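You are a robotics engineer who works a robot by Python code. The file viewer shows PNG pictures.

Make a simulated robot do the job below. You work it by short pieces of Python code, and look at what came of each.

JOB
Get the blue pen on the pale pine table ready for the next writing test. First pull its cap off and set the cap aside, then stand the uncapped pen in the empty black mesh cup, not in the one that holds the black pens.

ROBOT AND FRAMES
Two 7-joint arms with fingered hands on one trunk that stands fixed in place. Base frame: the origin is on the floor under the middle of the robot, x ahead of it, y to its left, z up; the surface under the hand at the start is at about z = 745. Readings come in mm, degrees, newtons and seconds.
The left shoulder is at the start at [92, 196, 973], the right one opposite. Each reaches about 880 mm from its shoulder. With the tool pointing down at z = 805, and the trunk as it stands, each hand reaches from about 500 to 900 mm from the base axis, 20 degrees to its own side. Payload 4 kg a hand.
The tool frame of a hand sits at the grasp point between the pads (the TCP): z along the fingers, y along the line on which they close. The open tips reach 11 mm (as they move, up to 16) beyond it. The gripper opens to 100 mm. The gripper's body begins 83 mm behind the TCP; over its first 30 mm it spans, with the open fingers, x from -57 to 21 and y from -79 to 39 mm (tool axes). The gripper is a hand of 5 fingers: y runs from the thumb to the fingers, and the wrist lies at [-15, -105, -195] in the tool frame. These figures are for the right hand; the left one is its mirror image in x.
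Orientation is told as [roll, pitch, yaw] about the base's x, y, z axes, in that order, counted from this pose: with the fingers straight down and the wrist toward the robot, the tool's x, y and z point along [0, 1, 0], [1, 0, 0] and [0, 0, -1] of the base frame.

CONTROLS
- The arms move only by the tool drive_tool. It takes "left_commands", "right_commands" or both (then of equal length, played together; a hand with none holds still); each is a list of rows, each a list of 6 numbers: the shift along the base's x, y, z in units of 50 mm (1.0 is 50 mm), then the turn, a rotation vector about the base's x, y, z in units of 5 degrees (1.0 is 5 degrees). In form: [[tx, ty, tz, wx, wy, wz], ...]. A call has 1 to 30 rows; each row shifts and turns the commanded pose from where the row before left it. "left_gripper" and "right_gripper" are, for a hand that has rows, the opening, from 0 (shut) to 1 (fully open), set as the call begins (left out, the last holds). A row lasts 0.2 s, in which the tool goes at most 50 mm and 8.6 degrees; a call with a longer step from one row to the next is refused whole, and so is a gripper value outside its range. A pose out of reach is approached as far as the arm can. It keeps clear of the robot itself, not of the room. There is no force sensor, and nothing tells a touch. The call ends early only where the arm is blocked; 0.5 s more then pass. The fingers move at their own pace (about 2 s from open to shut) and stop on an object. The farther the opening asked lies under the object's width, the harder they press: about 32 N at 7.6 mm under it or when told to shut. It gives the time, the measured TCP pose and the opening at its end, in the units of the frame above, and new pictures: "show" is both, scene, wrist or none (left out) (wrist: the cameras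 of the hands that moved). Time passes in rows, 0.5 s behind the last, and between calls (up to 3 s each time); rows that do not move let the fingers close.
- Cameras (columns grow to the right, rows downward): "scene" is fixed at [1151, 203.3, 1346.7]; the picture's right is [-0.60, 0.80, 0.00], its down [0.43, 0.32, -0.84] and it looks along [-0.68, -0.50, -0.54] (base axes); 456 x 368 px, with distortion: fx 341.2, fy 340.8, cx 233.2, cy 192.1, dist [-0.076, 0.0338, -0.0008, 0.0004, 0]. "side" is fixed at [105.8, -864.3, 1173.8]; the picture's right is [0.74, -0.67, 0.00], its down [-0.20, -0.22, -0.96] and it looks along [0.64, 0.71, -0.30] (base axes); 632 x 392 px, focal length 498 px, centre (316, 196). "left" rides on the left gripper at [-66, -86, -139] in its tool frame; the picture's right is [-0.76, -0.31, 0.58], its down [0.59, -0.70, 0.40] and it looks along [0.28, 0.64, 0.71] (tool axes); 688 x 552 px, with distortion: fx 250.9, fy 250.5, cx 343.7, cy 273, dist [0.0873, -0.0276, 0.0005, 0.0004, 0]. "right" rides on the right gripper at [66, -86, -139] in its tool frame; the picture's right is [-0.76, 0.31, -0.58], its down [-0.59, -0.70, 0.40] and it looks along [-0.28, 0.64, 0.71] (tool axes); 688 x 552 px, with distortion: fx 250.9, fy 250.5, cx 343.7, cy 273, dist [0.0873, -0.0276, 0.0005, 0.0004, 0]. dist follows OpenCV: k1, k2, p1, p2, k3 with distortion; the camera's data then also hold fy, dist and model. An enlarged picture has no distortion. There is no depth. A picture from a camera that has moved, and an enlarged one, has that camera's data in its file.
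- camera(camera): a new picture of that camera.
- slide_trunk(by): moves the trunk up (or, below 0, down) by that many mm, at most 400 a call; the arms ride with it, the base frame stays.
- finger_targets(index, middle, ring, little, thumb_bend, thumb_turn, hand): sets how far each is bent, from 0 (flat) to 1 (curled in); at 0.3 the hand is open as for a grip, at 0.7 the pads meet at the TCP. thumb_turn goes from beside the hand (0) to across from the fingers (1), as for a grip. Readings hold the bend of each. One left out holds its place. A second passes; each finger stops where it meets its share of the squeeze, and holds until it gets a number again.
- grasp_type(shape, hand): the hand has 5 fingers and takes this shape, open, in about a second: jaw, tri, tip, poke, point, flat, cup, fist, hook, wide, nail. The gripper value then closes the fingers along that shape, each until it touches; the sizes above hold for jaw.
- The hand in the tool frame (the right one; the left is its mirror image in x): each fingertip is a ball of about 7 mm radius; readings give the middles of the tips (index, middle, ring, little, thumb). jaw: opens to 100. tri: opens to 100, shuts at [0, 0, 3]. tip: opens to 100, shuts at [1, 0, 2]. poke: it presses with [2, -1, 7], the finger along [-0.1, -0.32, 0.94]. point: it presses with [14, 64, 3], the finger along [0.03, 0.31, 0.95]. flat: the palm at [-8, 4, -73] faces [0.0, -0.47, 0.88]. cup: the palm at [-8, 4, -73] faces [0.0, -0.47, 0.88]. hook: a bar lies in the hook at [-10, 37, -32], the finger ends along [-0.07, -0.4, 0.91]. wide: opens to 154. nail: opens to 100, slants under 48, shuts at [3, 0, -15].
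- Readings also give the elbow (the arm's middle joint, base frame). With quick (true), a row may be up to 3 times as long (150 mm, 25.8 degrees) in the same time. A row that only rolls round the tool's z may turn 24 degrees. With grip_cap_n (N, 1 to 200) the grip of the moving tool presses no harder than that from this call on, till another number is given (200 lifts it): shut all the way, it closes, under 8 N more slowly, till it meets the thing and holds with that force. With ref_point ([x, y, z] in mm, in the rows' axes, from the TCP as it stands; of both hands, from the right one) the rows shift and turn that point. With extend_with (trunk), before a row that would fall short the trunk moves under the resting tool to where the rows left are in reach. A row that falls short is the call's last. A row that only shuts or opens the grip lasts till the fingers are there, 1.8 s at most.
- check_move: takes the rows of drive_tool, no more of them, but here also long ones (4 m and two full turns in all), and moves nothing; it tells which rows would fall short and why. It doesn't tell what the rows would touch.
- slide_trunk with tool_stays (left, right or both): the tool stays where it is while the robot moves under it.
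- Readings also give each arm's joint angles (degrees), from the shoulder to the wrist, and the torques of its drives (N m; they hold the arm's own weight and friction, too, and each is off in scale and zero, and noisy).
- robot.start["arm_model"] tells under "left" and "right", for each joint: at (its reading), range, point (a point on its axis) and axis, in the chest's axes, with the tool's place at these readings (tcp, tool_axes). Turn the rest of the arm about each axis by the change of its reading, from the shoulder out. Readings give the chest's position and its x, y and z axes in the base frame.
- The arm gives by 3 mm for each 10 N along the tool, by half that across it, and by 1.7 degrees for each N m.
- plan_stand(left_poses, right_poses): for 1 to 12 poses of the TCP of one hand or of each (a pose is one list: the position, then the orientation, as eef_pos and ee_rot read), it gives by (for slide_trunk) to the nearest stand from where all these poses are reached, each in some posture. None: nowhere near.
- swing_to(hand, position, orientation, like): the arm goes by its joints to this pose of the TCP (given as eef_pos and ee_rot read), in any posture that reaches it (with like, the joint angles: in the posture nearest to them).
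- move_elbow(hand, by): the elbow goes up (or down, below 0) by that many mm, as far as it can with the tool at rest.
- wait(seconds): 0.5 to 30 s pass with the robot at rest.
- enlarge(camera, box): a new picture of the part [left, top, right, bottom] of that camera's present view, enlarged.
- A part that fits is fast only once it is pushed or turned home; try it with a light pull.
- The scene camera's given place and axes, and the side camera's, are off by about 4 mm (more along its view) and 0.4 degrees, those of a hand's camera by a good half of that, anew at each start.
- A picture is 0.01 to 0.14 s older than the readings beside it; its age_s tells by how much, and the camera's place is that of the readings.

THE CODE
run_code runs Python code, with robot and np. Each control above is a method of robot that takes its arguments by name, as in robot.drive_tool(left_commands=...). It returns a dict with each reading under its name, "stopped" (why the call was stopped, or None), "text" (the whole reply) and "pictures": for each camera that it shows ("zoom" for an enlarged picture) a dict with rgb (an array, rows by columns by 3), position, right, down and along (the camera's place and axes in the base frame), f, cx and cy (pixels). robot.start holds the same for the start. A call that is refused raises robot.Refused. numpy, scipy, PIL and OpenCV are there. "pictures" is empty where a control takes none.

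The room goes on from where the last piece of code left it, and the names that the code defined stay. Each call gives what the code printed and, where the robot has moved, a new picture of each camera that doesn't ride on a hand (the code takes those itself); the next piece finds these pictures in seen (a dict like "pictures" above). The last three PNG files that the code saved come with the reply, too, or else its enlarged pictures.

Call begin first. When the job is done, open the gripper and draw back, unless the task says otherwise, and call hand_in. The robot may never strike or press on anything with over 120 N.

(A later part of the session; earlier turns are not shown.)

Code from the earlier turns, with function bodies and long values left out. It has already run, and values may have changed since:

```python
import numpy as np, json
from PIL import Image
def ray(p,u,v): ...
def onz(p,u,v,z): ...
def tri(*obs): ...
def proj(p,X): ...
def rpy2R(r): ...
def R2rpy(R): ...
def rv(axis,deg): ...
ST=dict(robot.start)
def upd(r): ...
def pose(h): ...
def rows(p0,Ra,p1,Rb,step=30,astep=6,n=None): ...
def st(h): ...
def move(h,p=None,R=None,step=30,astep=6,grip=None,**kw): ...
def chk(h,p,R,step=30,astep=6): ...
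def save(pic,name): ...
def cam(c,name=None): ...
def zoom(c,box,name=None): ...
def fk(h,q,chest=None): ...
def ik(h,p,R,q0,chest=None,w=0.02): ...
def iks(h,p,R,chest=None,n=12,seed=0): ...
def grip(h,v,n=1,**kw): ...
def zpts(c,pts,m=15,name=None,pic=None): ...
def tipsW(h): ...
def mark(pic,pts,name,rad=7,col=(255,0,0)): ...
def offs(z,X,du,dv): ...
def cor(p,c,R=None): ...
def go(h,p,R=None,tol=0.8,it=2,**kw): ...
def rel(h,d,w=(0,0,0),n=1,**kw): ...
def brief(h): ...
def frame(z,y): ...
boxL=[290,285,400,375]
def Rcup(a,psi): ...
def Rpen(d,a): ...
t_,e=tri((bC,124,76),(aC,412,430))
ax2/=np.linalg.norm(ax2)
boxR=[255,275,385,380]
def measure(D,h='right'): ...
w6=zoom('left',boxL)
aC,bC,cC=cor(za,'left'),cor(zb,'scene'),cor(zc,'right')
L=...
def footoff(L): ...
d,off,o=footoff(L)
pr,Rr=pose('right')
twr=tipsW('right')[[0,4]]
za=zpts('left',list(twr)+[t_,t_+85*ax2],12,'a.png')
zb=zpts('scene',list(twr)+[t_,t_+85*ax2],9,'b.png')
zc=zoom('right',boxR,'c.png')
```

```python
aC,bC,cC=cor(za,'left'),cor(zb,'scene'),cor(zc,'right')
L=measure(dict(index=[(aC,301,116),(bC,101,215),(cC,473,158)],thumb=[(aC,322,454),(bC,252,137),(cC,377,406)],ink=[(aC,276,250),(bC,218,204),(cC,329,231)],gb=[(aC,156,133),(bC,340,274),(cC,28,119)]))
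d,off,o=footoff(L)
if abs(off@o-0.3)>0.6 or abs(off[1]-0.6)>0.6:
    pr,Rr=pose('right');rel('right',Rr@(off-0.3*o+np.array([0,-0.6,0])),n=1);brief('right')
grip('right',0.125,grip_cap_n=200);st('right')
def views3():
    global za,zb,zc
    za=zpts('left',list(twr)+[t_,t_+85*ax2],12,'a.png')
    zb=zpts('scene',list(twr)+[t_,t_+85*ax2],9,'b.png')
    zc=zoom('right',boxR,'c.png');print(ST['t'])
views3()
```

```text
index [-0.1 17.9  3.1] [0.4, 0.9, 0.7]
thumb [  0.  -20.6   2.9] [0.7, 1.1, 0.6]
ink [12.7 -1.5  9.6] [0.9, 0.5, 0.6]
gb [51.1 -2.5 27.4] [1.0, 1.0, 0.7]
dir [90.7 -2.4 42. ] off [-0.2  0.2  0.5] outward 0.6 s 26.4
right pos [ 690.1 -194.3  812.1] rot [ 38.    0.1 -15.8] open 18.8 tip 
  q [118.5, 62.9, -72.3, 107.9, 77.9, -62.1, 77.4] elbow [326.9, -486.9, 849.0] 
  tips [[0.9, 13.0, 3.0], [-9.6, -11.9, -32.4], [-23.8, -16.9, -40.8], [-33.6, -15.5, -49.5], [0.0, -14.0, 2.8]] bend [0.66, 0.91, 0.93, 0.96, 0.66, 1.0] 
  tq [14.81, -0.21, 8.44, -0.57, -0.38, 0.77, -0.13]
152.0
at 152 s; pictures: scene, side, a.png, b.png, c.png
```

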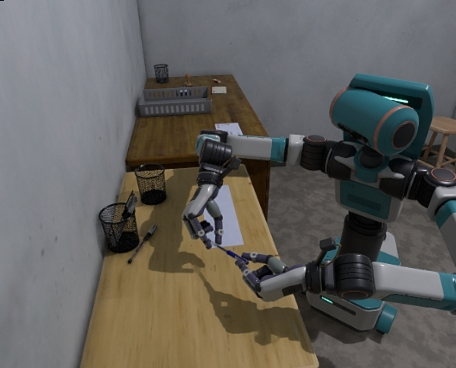

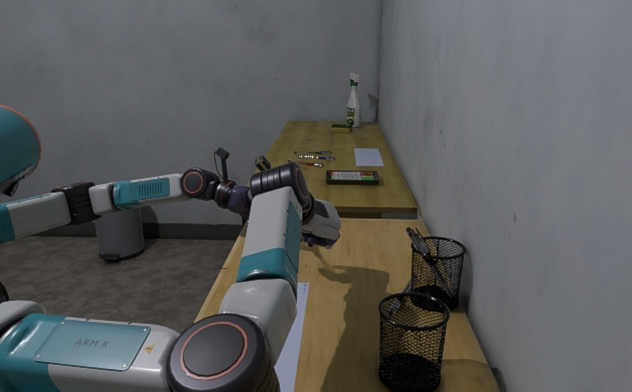

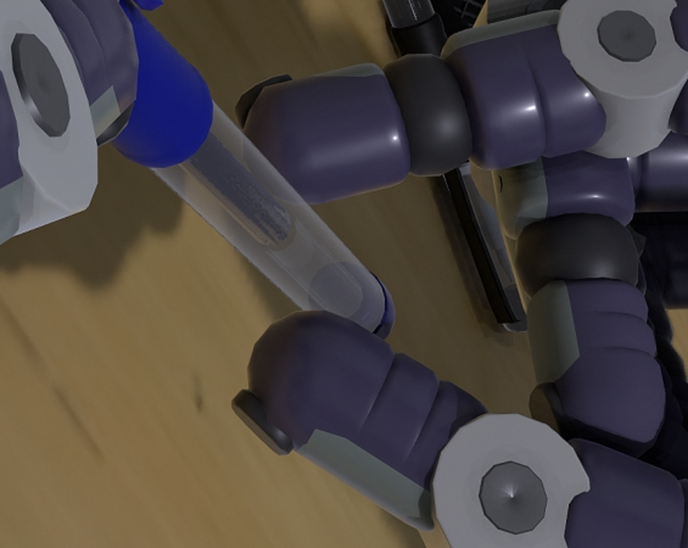

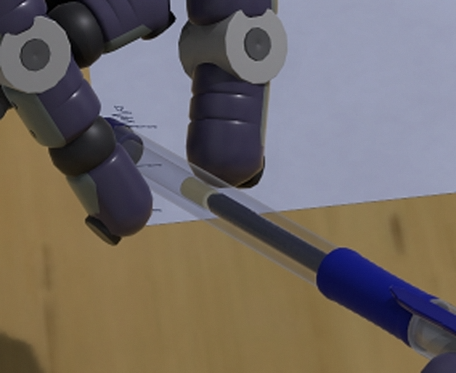

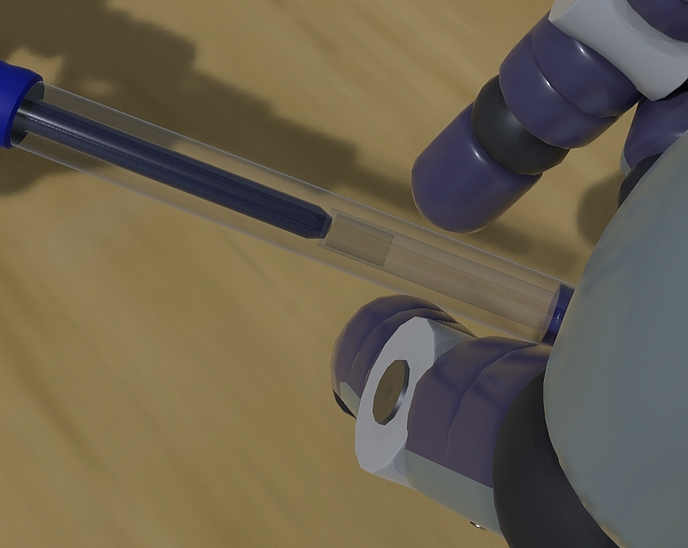

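```python
grip('right',0.07);st('right')
upd(robot.wait(seconds=0.6));st('right')
views3()
```

```text
right pos [ 690.2 -194.7  812.1] rot [ 38.    0.1 -15.9] open 4.0 tip 
  q [118.5, 62.9, -72.3, 107.9, 77.9, -62.1, 77.4] elbow [326.9, -486.9, 849.0] 
  tips [[2.0, 9.1, 1.5], [-9.0, -13.7, -38.8], [-23.3, -17.9, -45.8], [-31.9, -16.8, -55.4], [0.5, -10.4, 2.2]] bend [0.69, 0.95, 0.97, 1.0, 0.68, 1.0] 
  tq [15.17, -1.29, 8.28, -0.12, -0.36, 0.86, -0.11]
right pos [ 690.1 -195.1  812.1] rot [ 38.    0.2 -15.8] open 4.7 tip 
  q [118.5, 62.9, -72.3, 107.9, 77.9, -62.1, 77.3] elbow [325.7, -488.4, 849.7] 
  tips [[1.1, 10.0, 2.1], [-9.2, -14.8, -42.6], [-23.0, -17.2, -49.3], [-32.4, -16.7, -57.2], [-0.4, -10.3, 3.5]] bend [0.67, 0.97, 0.99, 1.0, 0.68, 1.0] 
  tq [15.1, -0.74, 8.57, -0.49, -0.32, 0.83, -0.13]
153.8
at 154 s; pictures: scene, side, a.png, b.png, c.png
```

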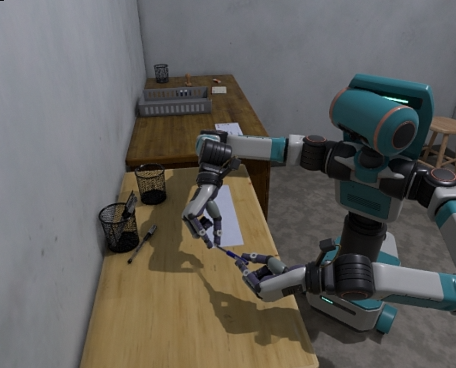

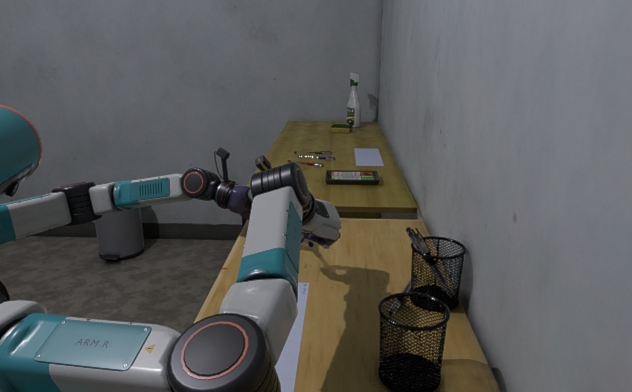

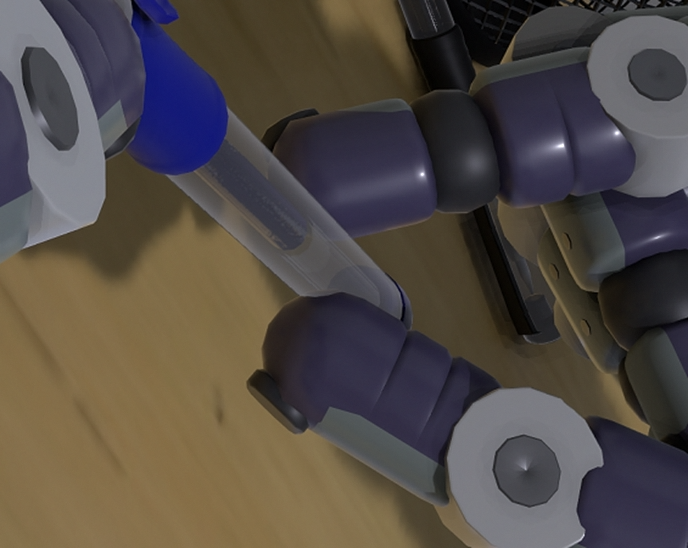

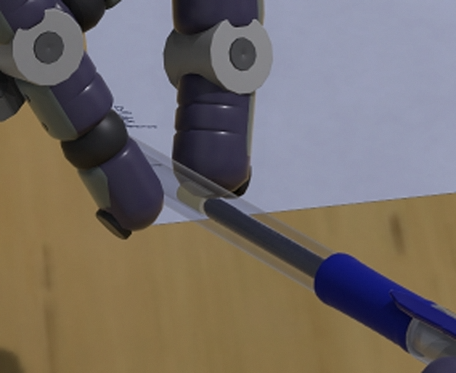

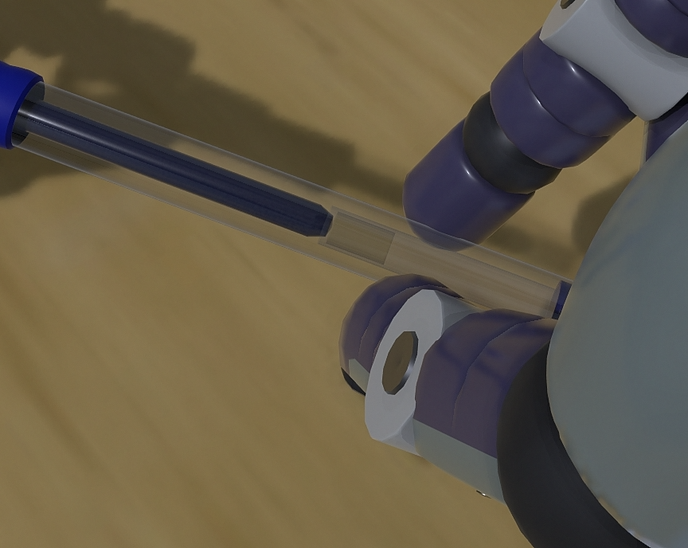

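```python
v0=zc
grip('right',0.035);st('right')
upd(robot.wait(seconds=0.8));st('right');st('left')
views3()
Image.fromarray(np.hstack([v0['rgb'],zc['rgb']])).save('c.png')
```

```text
right pos [ 690.8 -193.1  811.9] rot [ 38.    0.2 -15.8] open 1.9 tip 
  q [118.5, 62.8, -72.2, 107.9, 77.9, -62.2, 77.4] elbow [325.6, -487.3, 848.0] 
  tips [[7.1, 8.7, 3.3], [-8.6, -14.0, -49.0], [-23.8, -18.6, -53.9], [-32.0, -16.5, -61.8], [1.9, -9.2, 2.8]] bend [0.69, 1.0, 1.0, 1.0, 0.69, 1.0] 
  tq [15.32, -2.09, 8.75, 0.54, 0.01, 1.29, -0.11]
right pos [ 690.1 -194.2  812.5] rot [ 38.    0.  -15.6] open 4.2 tip 
  q [118.5, 62.9, -72.2, 108.0, 78.0, -62.1, 77.3] elbow [325.6, -487.3, 848.0] 
  tips [[0.7, 10.4, 1.7], [-8.1, -14.6, -40.3], [-24.5, -17.7, -47.9], [-32.6, -16.9, -55.8], [0.5, -9.9, 2.9]] bend [0.67, 0.96, 0.98, 1.0, 0.69, 1.0] 
  tq [14.57, -0.05, 8.32, -0.75, -0.46, 0.71, -0.12]
left pos [713.6 -91.  831.8] rot [-89.6  20.4 -10.7] open 4.2 tip 
  q [107.7, 33.2, -74.4, 90.2, 106.7, -25.9, 83.2] elbow [447.3, 359.2, 795.0] 
  tips [[-0.5, 11.0, 3.1], [7.9, -15.0, -49.4], [22.9, -18.5, -54.8], [32.1, -17.1, -62.1], [0.4, -7.1, 2.4]] bend [0.67, 1.0, 1.0, 1.0, 0.7, 1.0] 
  tq [18.12, 0.02, 9.26, 1.22, 0.23, 1.08, -0.01]
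156.3
at 156 s; pictures: scene, side, a.png, b.png, c.png
```

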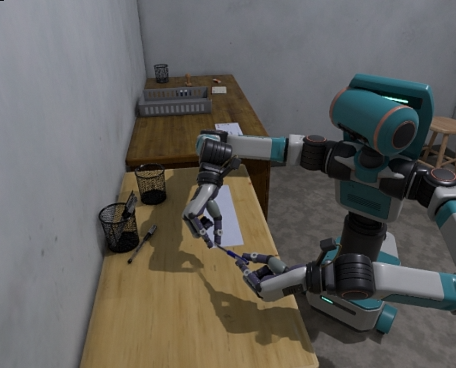

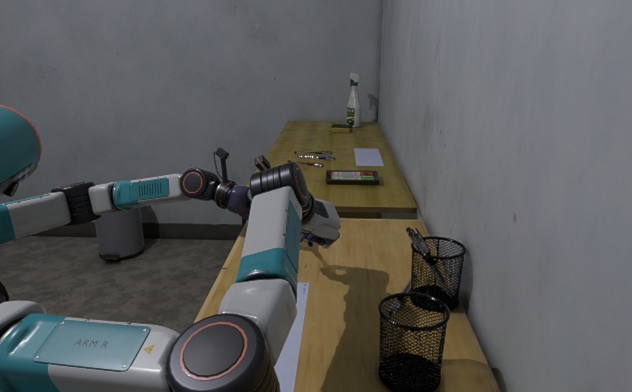

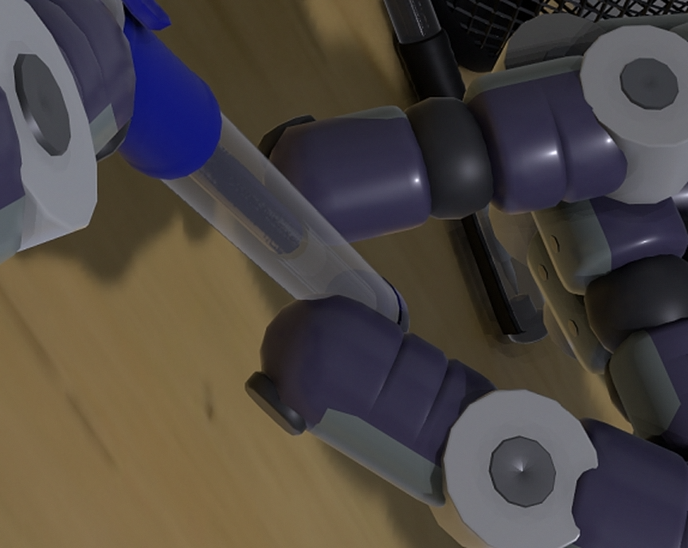

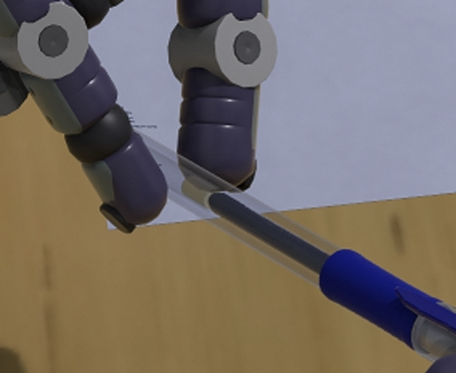

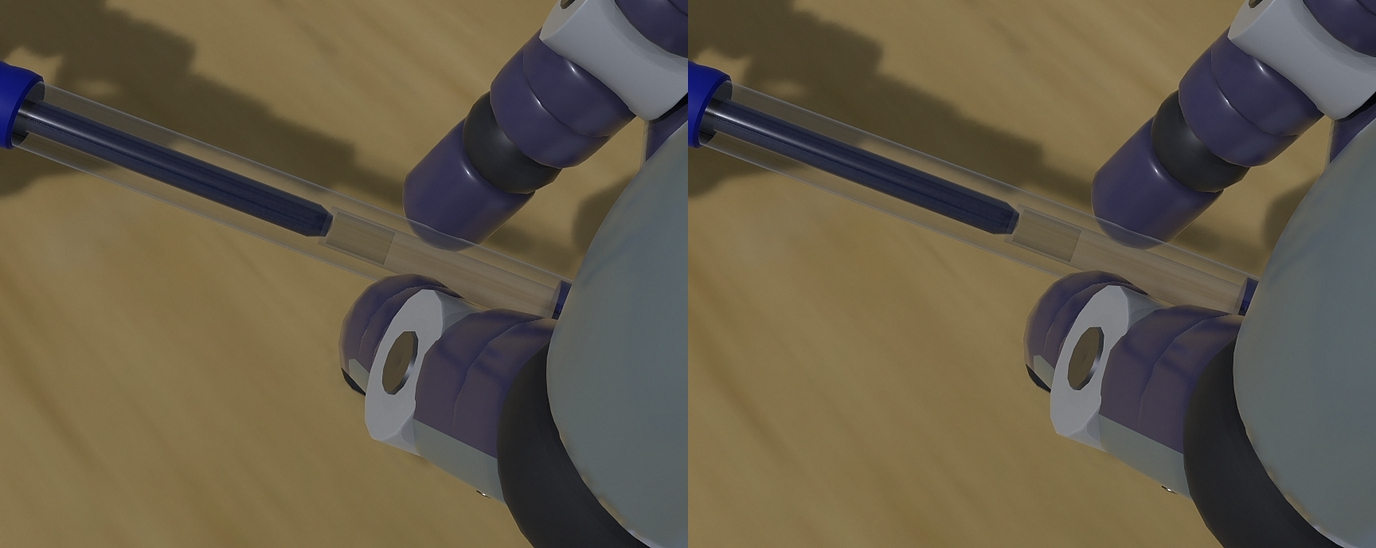

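```python
def Jt(h,dirv):
    q=np.array(ST[h+'_joint angles']);P0=fk(h,q)[0]
    return np.array([((fk(h,q+0.1*np.eye(7)[i])[0]-P0)/np.radians(0.1)/1000)@dirv for i in range(7)])
pinR=tipsW('right')[[0,4]].mean(0);pinL=tipsW('left')[[0,4]].mean(0)
axp=pinL-pinR;print(np.linalg.norm(axp));axp/=np.linalg.norm(axp);print(axp*100)
tq0={'right':np.array([14.9,-0.6,8.35,-0.45,-0.38,0.79,-0.12]),'left':np.array([18.15,0,9.3,1.1,0.17,1.03,-0.06])}
JJ={'right':Jt('right',-axp),'left':Jt('left',axp)}
sig=np.array([.5,.6,.35,.35,.07,.07,.04])
def force(h):
    d=(np.array(ST[h+'_joint torques'])-tq0[h])/sig;j=JJ[h]/sig;return round(float(d@j/(j@j)),1)
strips=[]
def strip():
    a=zoom('right',[120,215,385,380]);b=zoom('left',boxL)
    strips.append(np.hstack([a['rgb'][60:460],b['rgb'][60:460]]))
strip()
for i in range(3):
    rel('left',1.5*axp,n=1)
    print(i,'F',force('right'),force('left'),'tipsR',ST['right_fingertips'][0],ST['right_fingertips'][4],'tipsL',ST['left_fingertips'][0],ST['left_fingertips'][4],ST['right_opening'],ST['left_opening'])
    strip()
Image.fromarray(np.vstack(strips)).save('a.png')
zb=zpts('scene',[pinR-30*axp,pinL+25*axp],9,'b.png')
```

```text
103.27314306261553
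[23.3 95.3 19.5]
0 F 1.8 1.2 tipsR [0.7, 10.4, 1.7] [0.5, -9.9, 2.9] tipsL [-0.5, 11.0, 3.1] [0.4, -7.1, 2.4] 4.4 4.2
1 F 2.3 2.8 tipsR [2.0, 10.2, 2.2] [0.5, -9.9, 2.9] tipsL [-1.6, 10.2, 2.1] [0.5, -8.1, 2.8] 3.8 3.8
2 F 2.3 2.5 tipsR [1.0, 9.5, 1.9] [0.5, -9.9, 2.9] tipsL [-0.7, 10.1, 2.7] [-0.5, -7.8, 2.8] 4.7 3.8
at 158 s; pictures: scene, side, a.png, b.png
```

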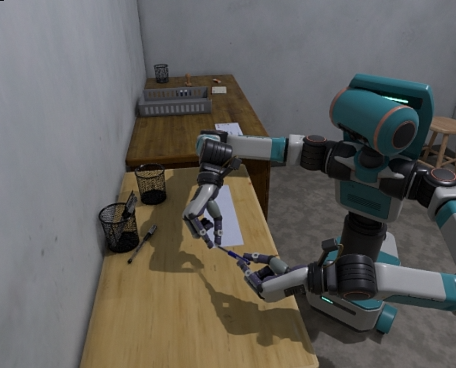

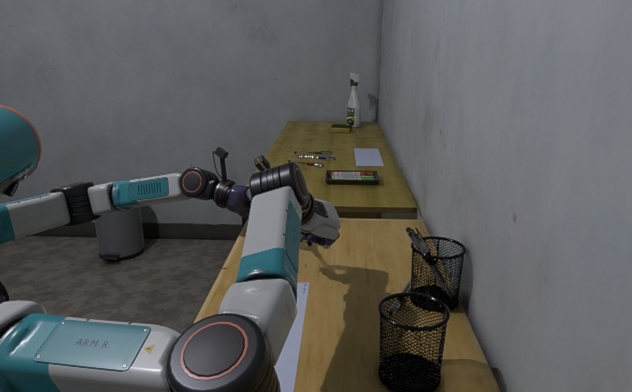

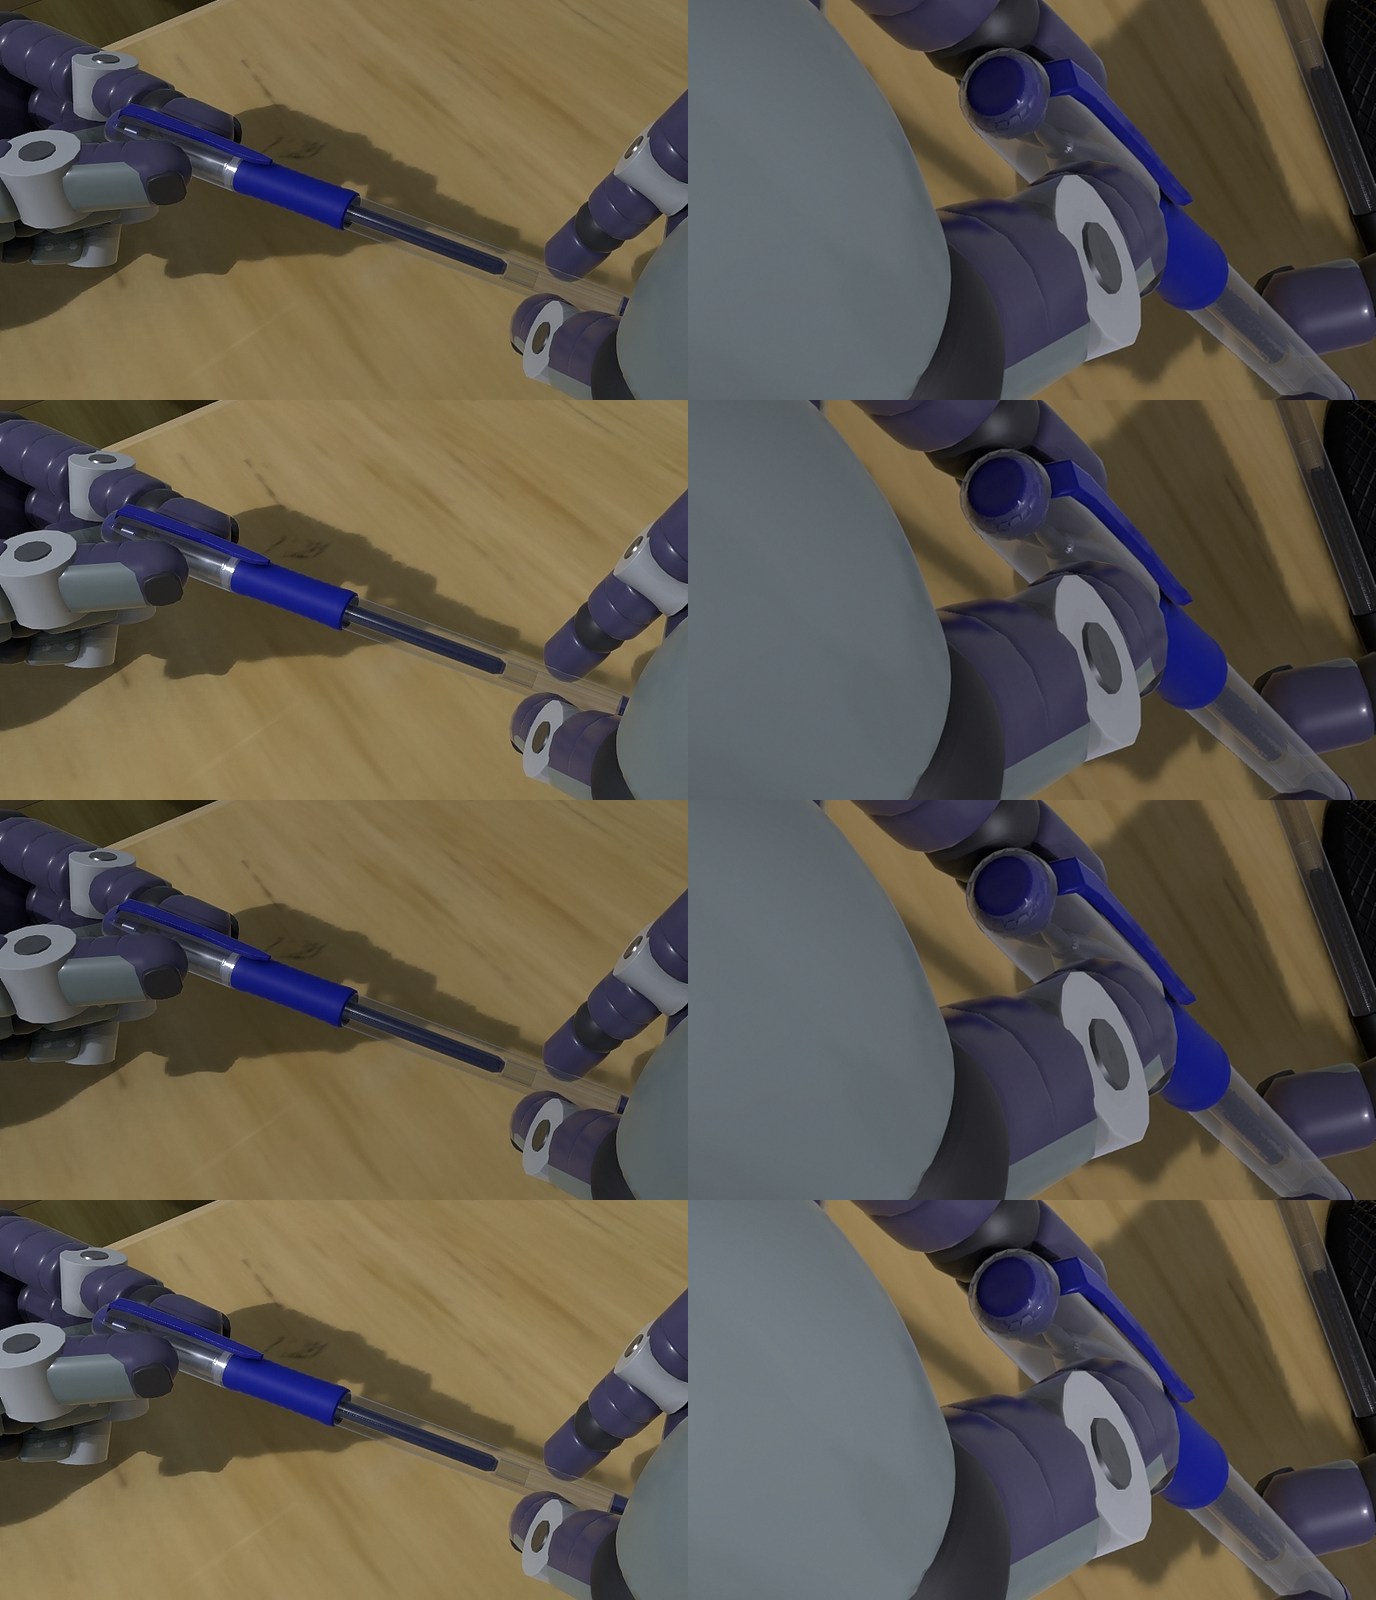

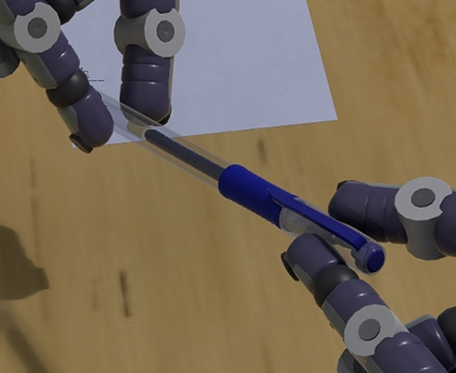

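```python
rel('left',-1.5*axp,n=1)
strips=[];strip()
def rep(tag=''):
    print(tag,'t',ST['t'],'F',force('right'),force('left'),'R',ST['right_fingertips'][0],ST['right_fingertips'][4],ST['right_opening'],'L',ST['left_fingertips'][0],ST['left_fingertips'][4],ST['left_opening'])
rep()
grip('right',0.0,grip_cap_n=12);rep();strip()
for i in range(2):
    upd(robot.wait(seconds=0.5));rep()
strip()
Image.fromarray(np.vstack(strips)).save('s.png')
za=zpts('left',list(twr)+[t_,t_+85*ax2],12,'a.png')
zb=zpts('scene',list(twr)+[t_,t_+85*ax2],9,'b.png')
Image.fromarray(np.vstack(strips)).save('s.png')
```

```text
t 159.2 F 2.1 2.9 R [2.4, 8.6, 2.1] [1.3, -8.8, 2.2] 1.4 L [-0.7, 10.1, 2.7] [-0.5, -7.8, 2.8] 3.9
 t 159.9 F 1.0 0.2 R [2.1, 9.9, 2.4] [0.1, -9.9, 3.3] 2.9 L [-0.3, 11.3, 2.0] [-0.5, -7.8, 2.8] 3.9
 t 160.4 F 1.0 1.5 R [2.1, 9.9, 2.4] [0.1, -9.9, 3.3] 2.9 L [-0.3, 11.3, 2.0] [-0.5, -7.8, 2.8] 3.9
 t 160.9 F 0.4 0.8 R [2.1, 9.9, 2.4] [0.1, -9.9, 3.3] 2.9 L [-0.3, 11.3, 2.0] [-0.5, -7.8, 2.8] 3.9
at 161 s; pictures: scene, side, a.png, b.png, s.png
```

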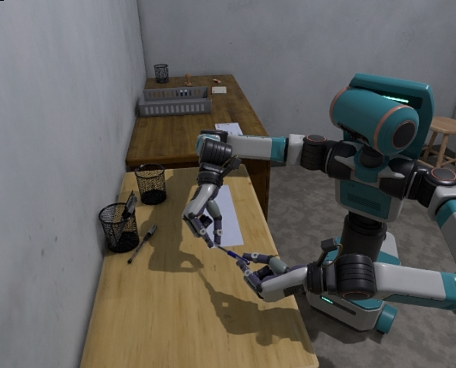

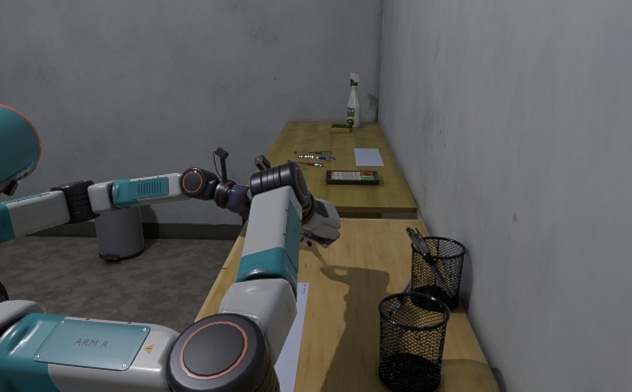

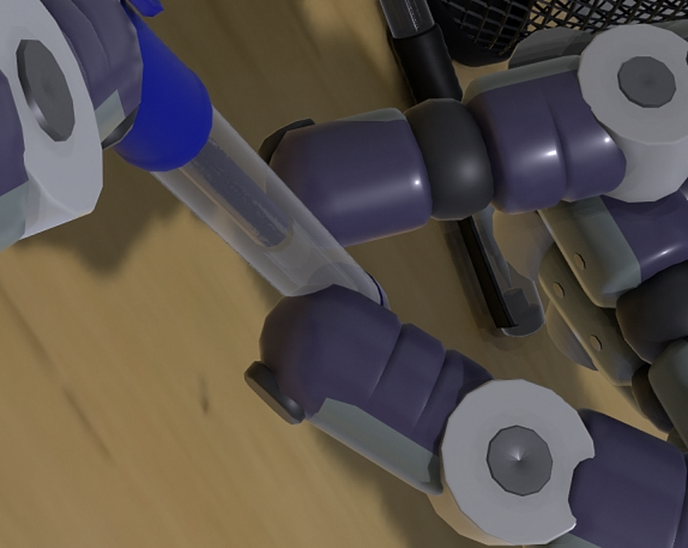

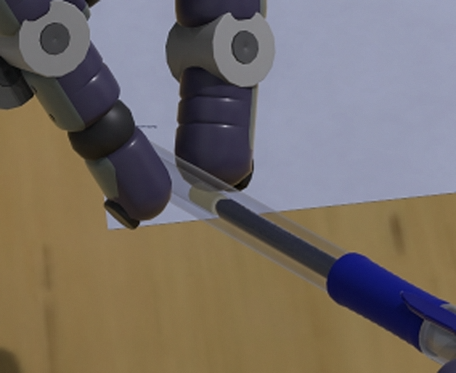

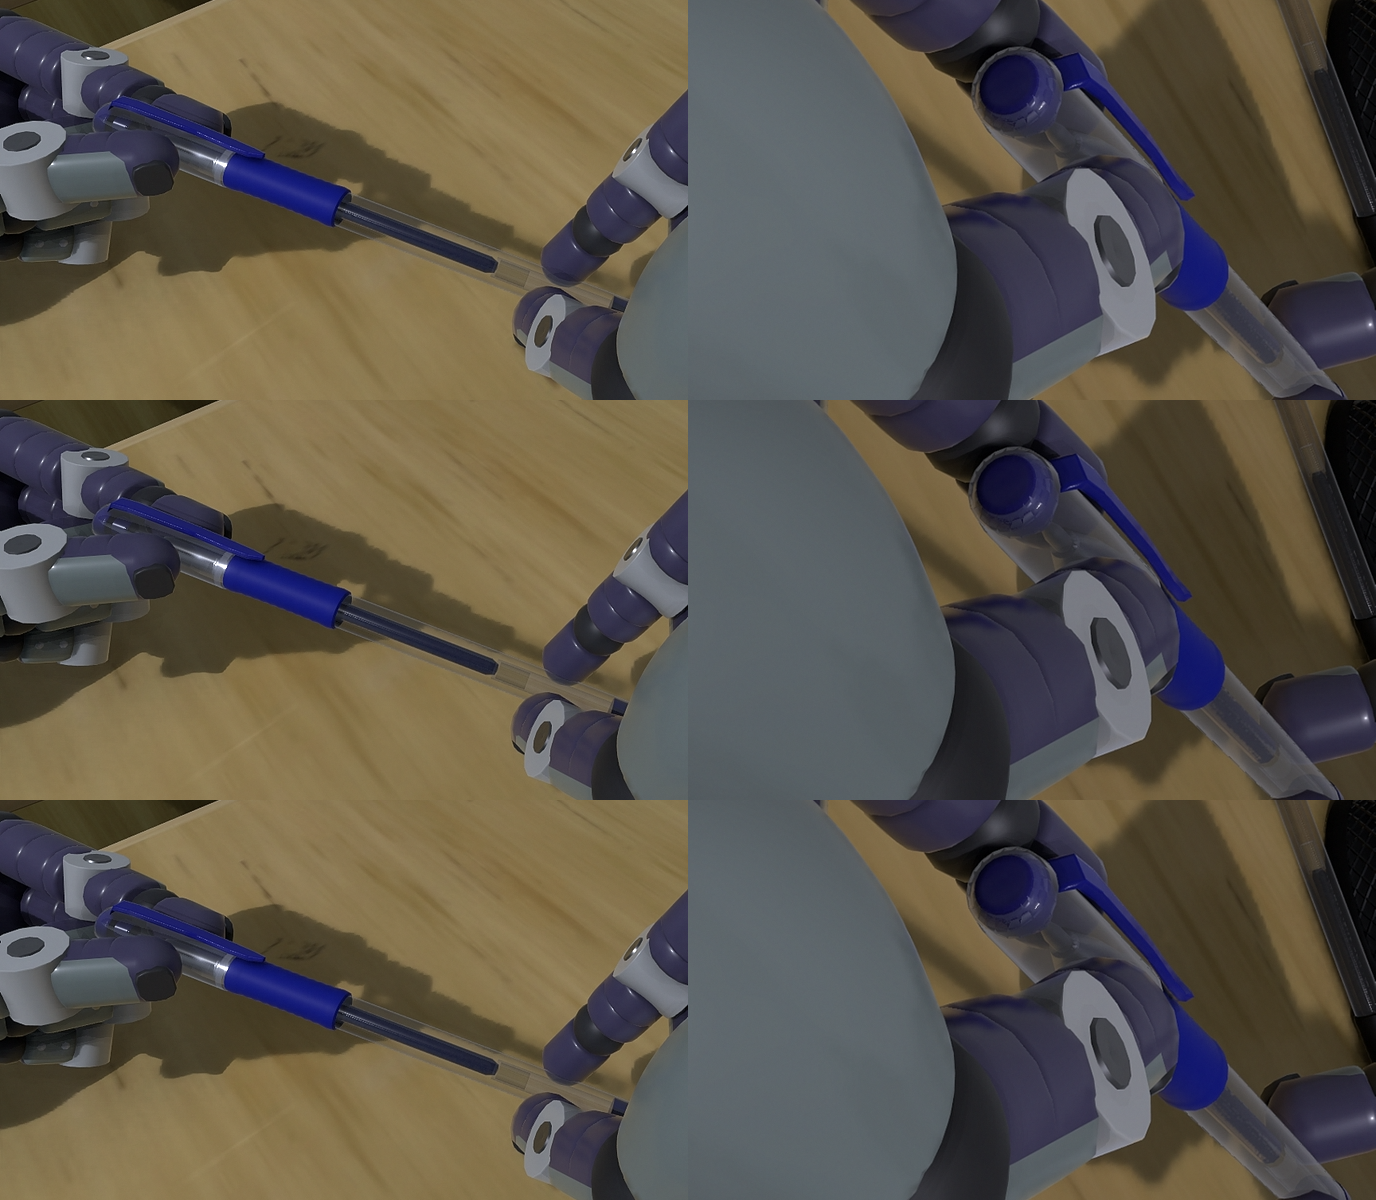

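```python
strips=[];strip()
for i in range(3):
    rel('left',1.5*axp,n=1);rep(i);strip()
Image.fromarray(np.vstack(strips)).save('s.png')
```

```text
0 t 161.6 F 2.3 3.1 R [2.1, 9.9, 2.4] [0.8, -9.8, 2.5] 3.2 L [-0.3, 11.3, 2.0] [-0.5, -7.8, 2.8] 3.9
1 t 162.3 F 4.1 3.5 R [1.4, 9.2, 2.0] [1.1, -8.8, 2.9] 2.3 L [-1.5, 10.4, 2.0] [-0.5, -7.8, 2.8] 3.9
2 t 162.9 F 4.2 3.7 R [1.6, 9.2, 2.2] [1.1, -8.8, 2.9] 3.1 L [-1.1, 11.4, 2.0] [0.3, -8.2, 2.8] 3.9
at 163 s; pictures: scene, side, s.png
```

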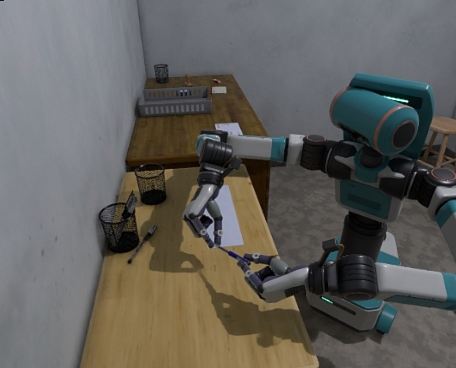

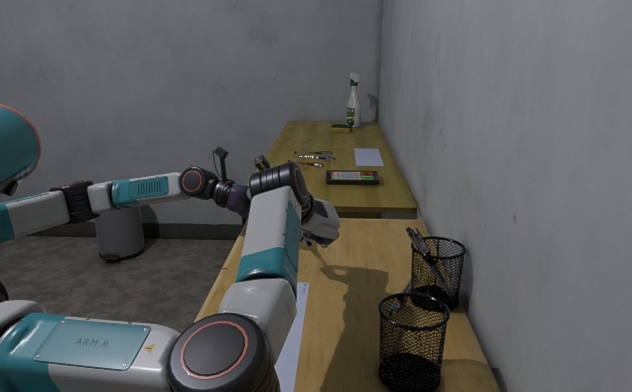

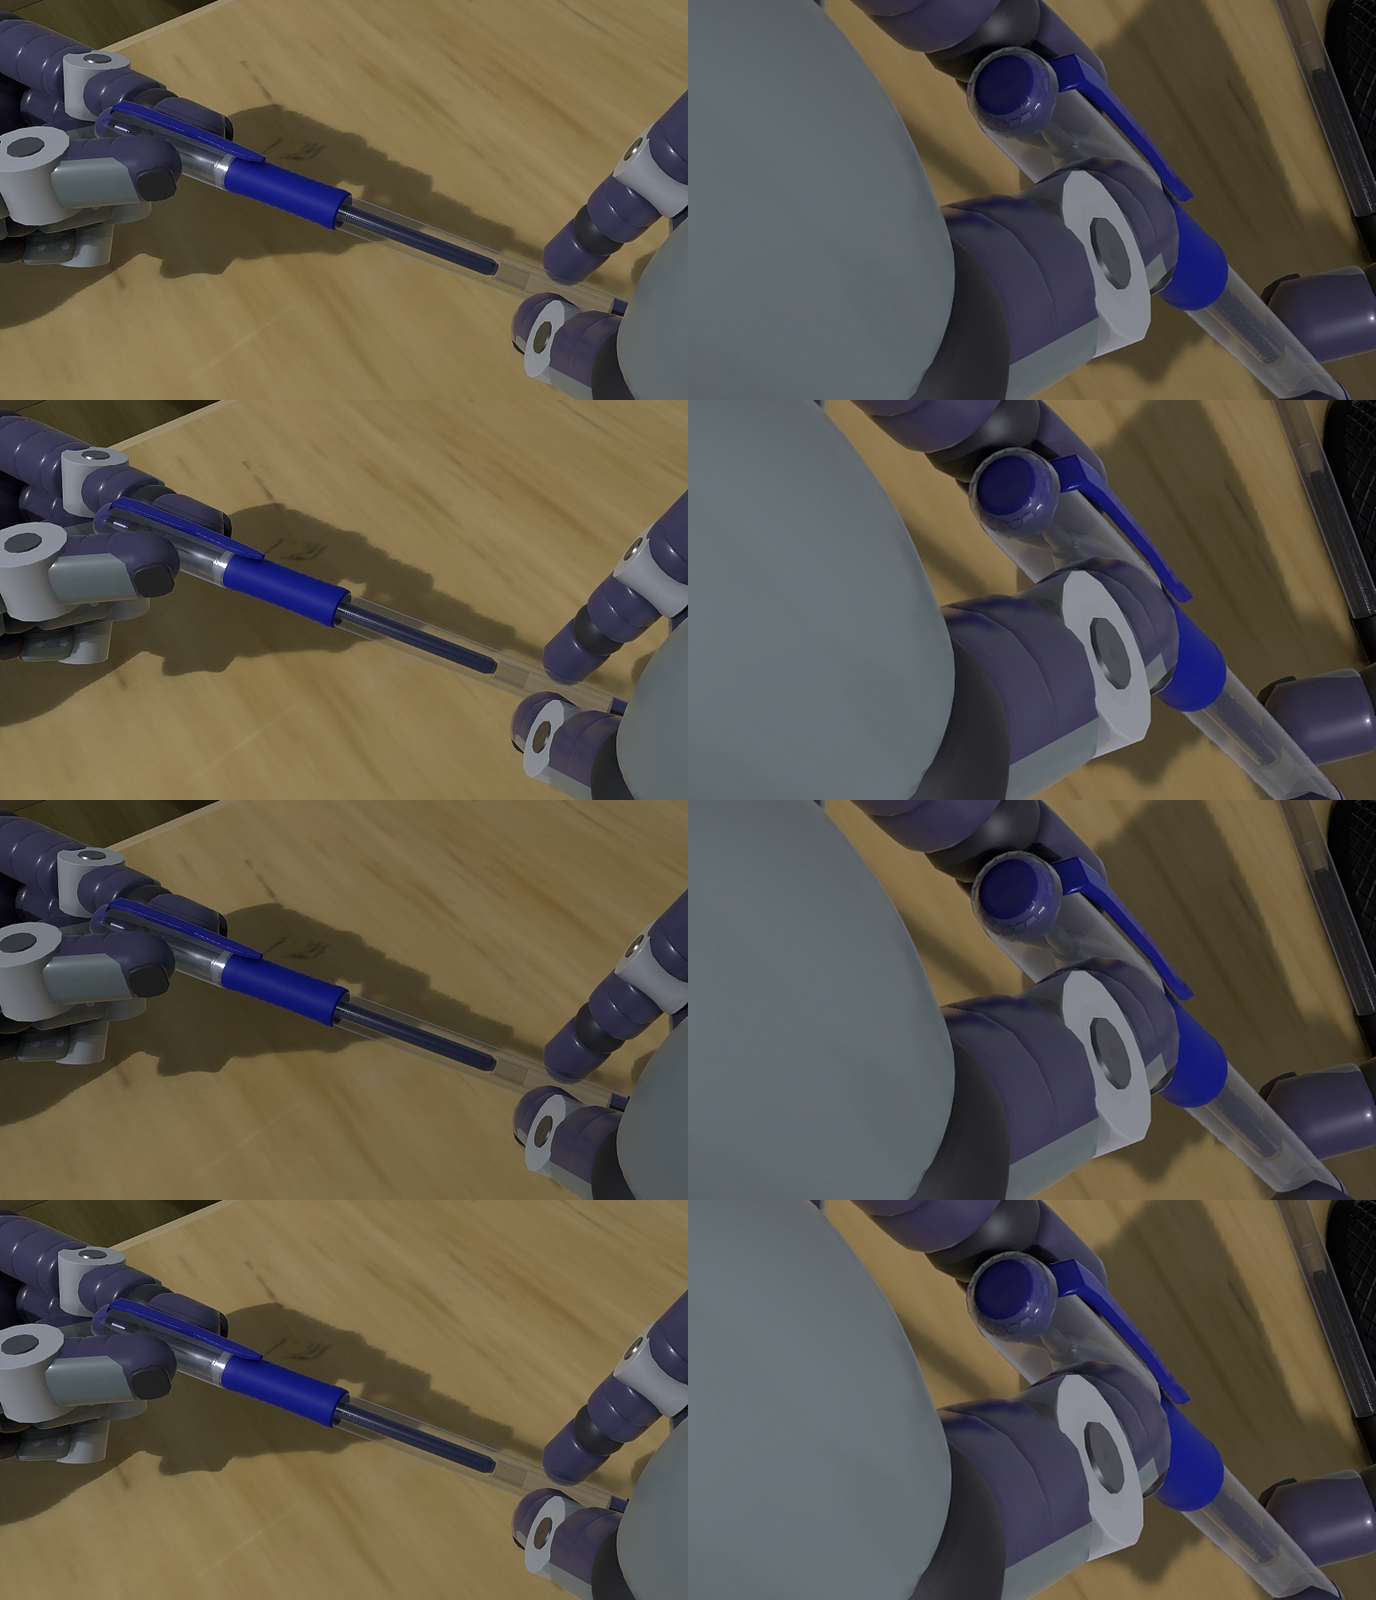

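```python
strips=[]
for i in range(3):
    rel('left',2*axp,n=1);rep(i);strip()
Image.fromarray(np.vstack(strips)).save('s.png')
```

```text
0 t 163.5 F 4.2 4.9 R [3.3, 6.7, 1.4] [2.2, -8.7, 3.2] 1.3 L [-1.1, 11.4, 2.0] [0.3, -8.2, 2.8] 3.9
1 t 164.2 F 5.5 6.1 R [3.7, 7.2, 1.9] [2.2, -8.7, 3.2] 1.3 L [-1.1, 11.4, 2.0] [1.1, -8.3, 3.0] 3.9
2 t 165.4 F -0.2 -0.2 R [0.8, 9.7, 1.5] [0.1, -8.8, 2.4] 3.4 L [-1.1, 11.4, 2.0] [-0.8, -8.0, 2.3] 4.0
at 165 s; pictures: scene, side, s.png
```

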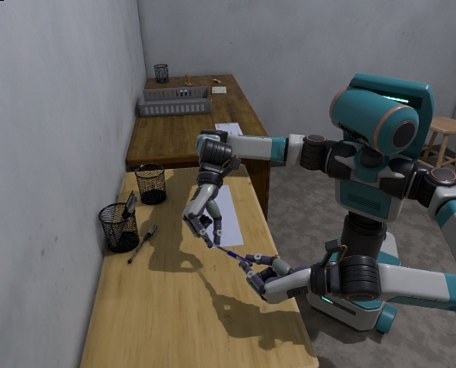

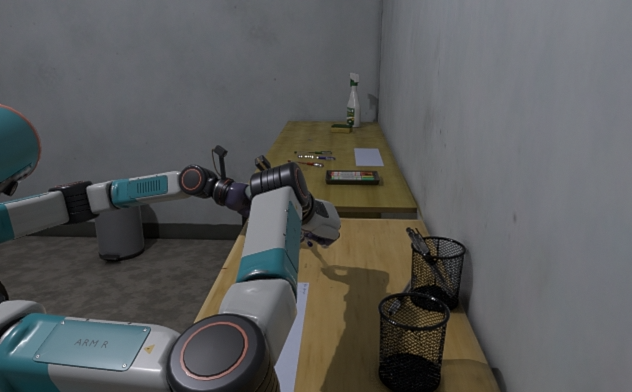

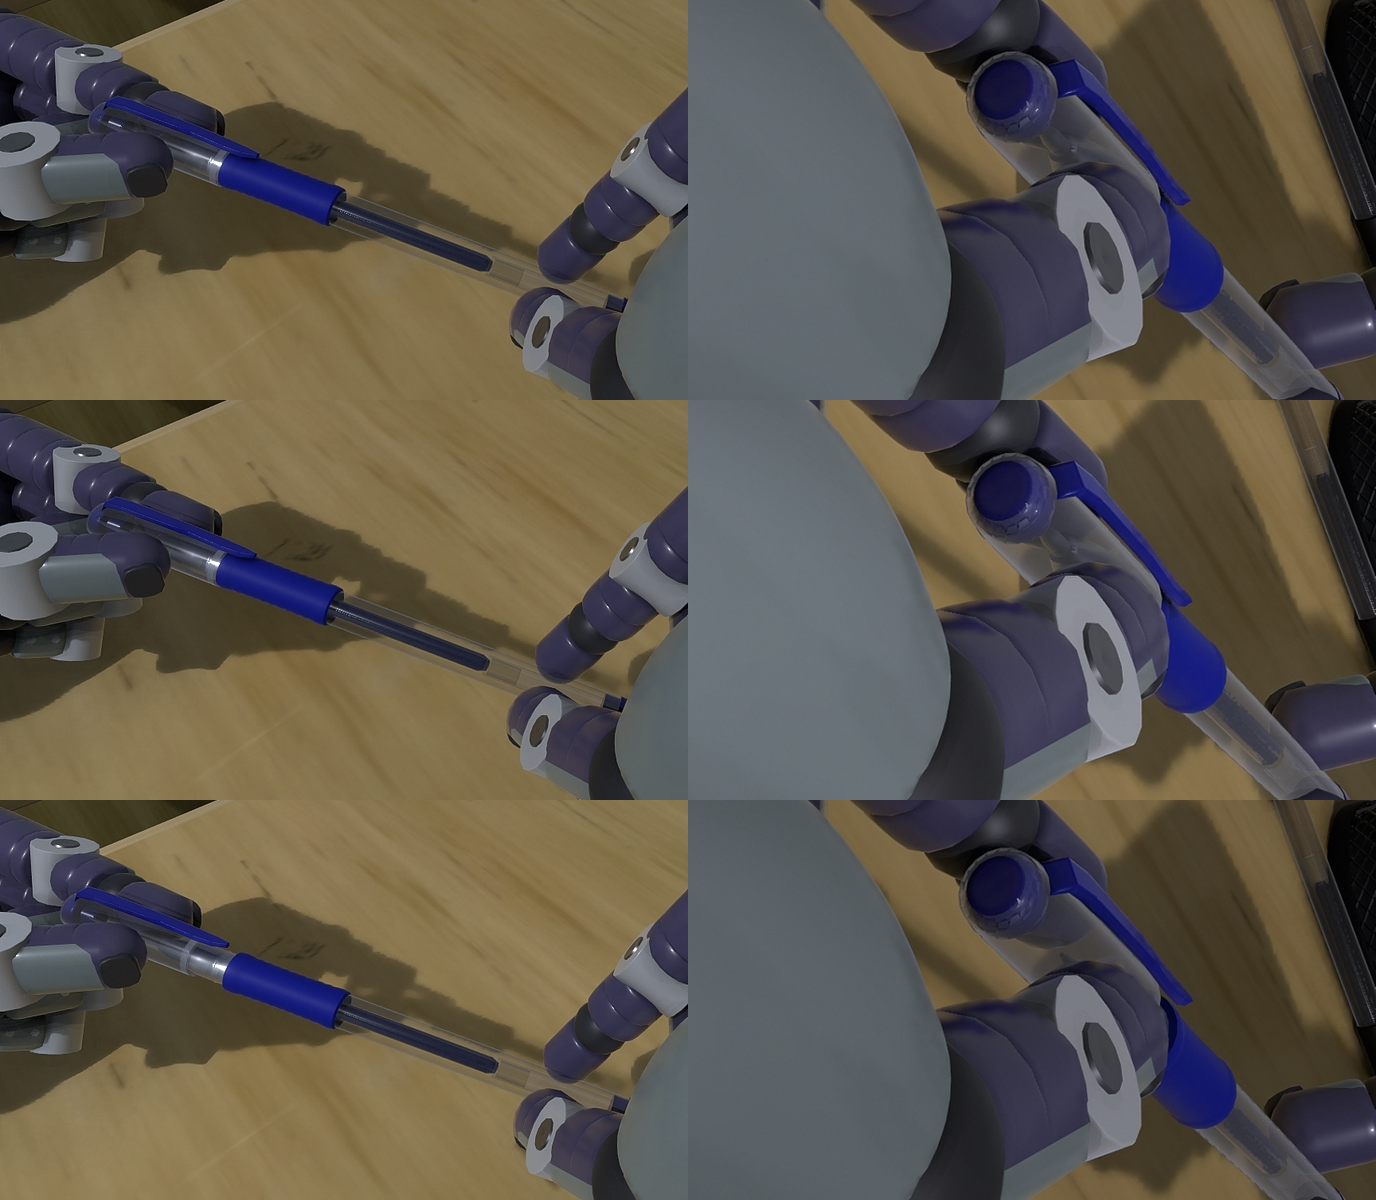

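```python
views3();st('right')
```

```text
165.4
right pos [ 690.6 -193.9  812.6] rot [ 38.1   0.1 -15.7] open 3.4 tip 
  q [118.1, 62.8, -71.9, 107.9, 77.8, -62.2, 77.3] elbow [326.2, -486.6, 851.1] 
  tips [[0.8, 9.7, 1.5], [-8.4, -16.3, -47.2], [-23.2, -19.1, -55.1], [-32.2, -16.6, -61.2], [0.1, -8.8, 2.4]] bend [0.68, 1.0, 1.0, 1.0, 0.69, 1.0] 
  tq [14.72, -0.26, 8.36, -0.18, -0.32, 0.82, -0.11]
at 165 s; pictures: a.png, b.png, c.png
```

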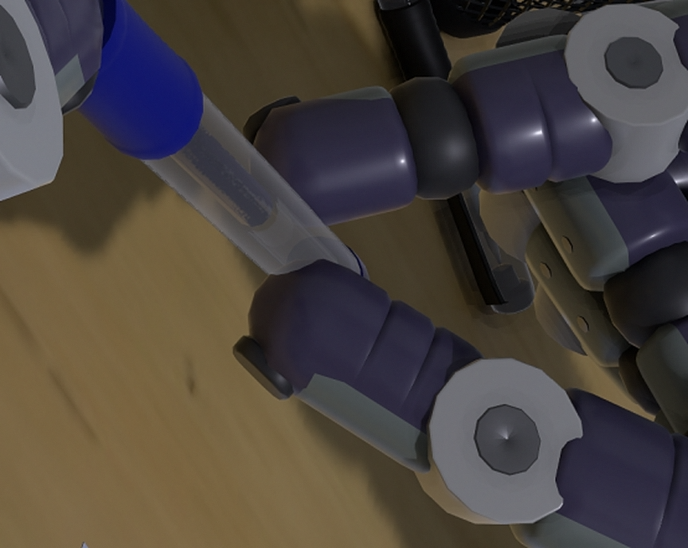

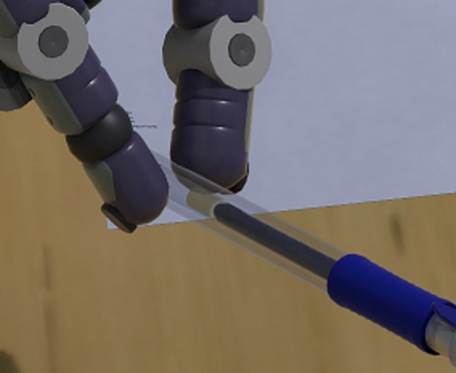

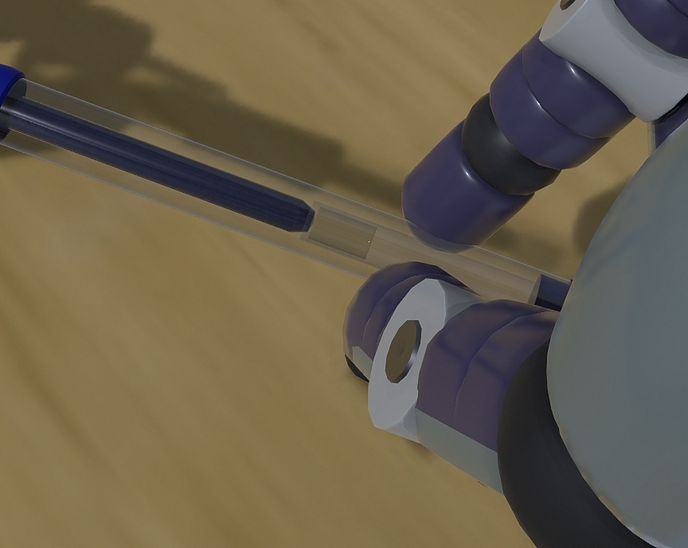

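```python
aC,bC,cC=cor(za,'left'),cor(zb,'scene'),cor(zc,'right')
L=measure(dict(index=[(aC,315,163),(bC,136,193),(cC,450,203)],thumb=[(aC,314,323),(bC,207,157),(cC,408,326)],ink=[(aC,264,214),(bC,220,210),(cC,311,218)],gb=[(aC,154,108),(bC,346,277),(cC,10,106)]))
d,off,o=footoff(L)
if abs(off@o)<2:
    rel('left',40*axp,n=8);rep()
    pr,Rr=pose('right');tipW=pr+Rr@(L['gb']+58*d)
    zb=zpts('scene',[pinR-30*axp,pinL+75*axp],10,'a.png')
    zc=zoom('right',[100,200,385,390],'b.png')
    za=zpts('left',[pinR-30*axp,pinL+75*axp],25,'c.png')
```

```text
index [ 1.9 10.6  2.5] [1.0, 0.8, 1.2]
thumb [ 0.7 -7.8  3.1] [1.5, 1.4, 1.2]
ink [15.8  0.9 11.3] [0.6, 0.8, 0.4]
gb [54.5 -0.9 28.7] [1.0, 1.2, 0.5]
dir [91.2 -4.2 40.9] off [-0.8  0.2  1.7] outward 1.9 s 23.8
 t 168.2 F -0.2 -0.5 R [0.8, 9.7, 1.5] [0.1, -8.8, 2.4] 3.4 L [-0.8, 9.8, 1.6] [0.0, -8.4, 3.0] 3.7
at 168 s; pictures: scene, side, a.png, b.png, c.png
```

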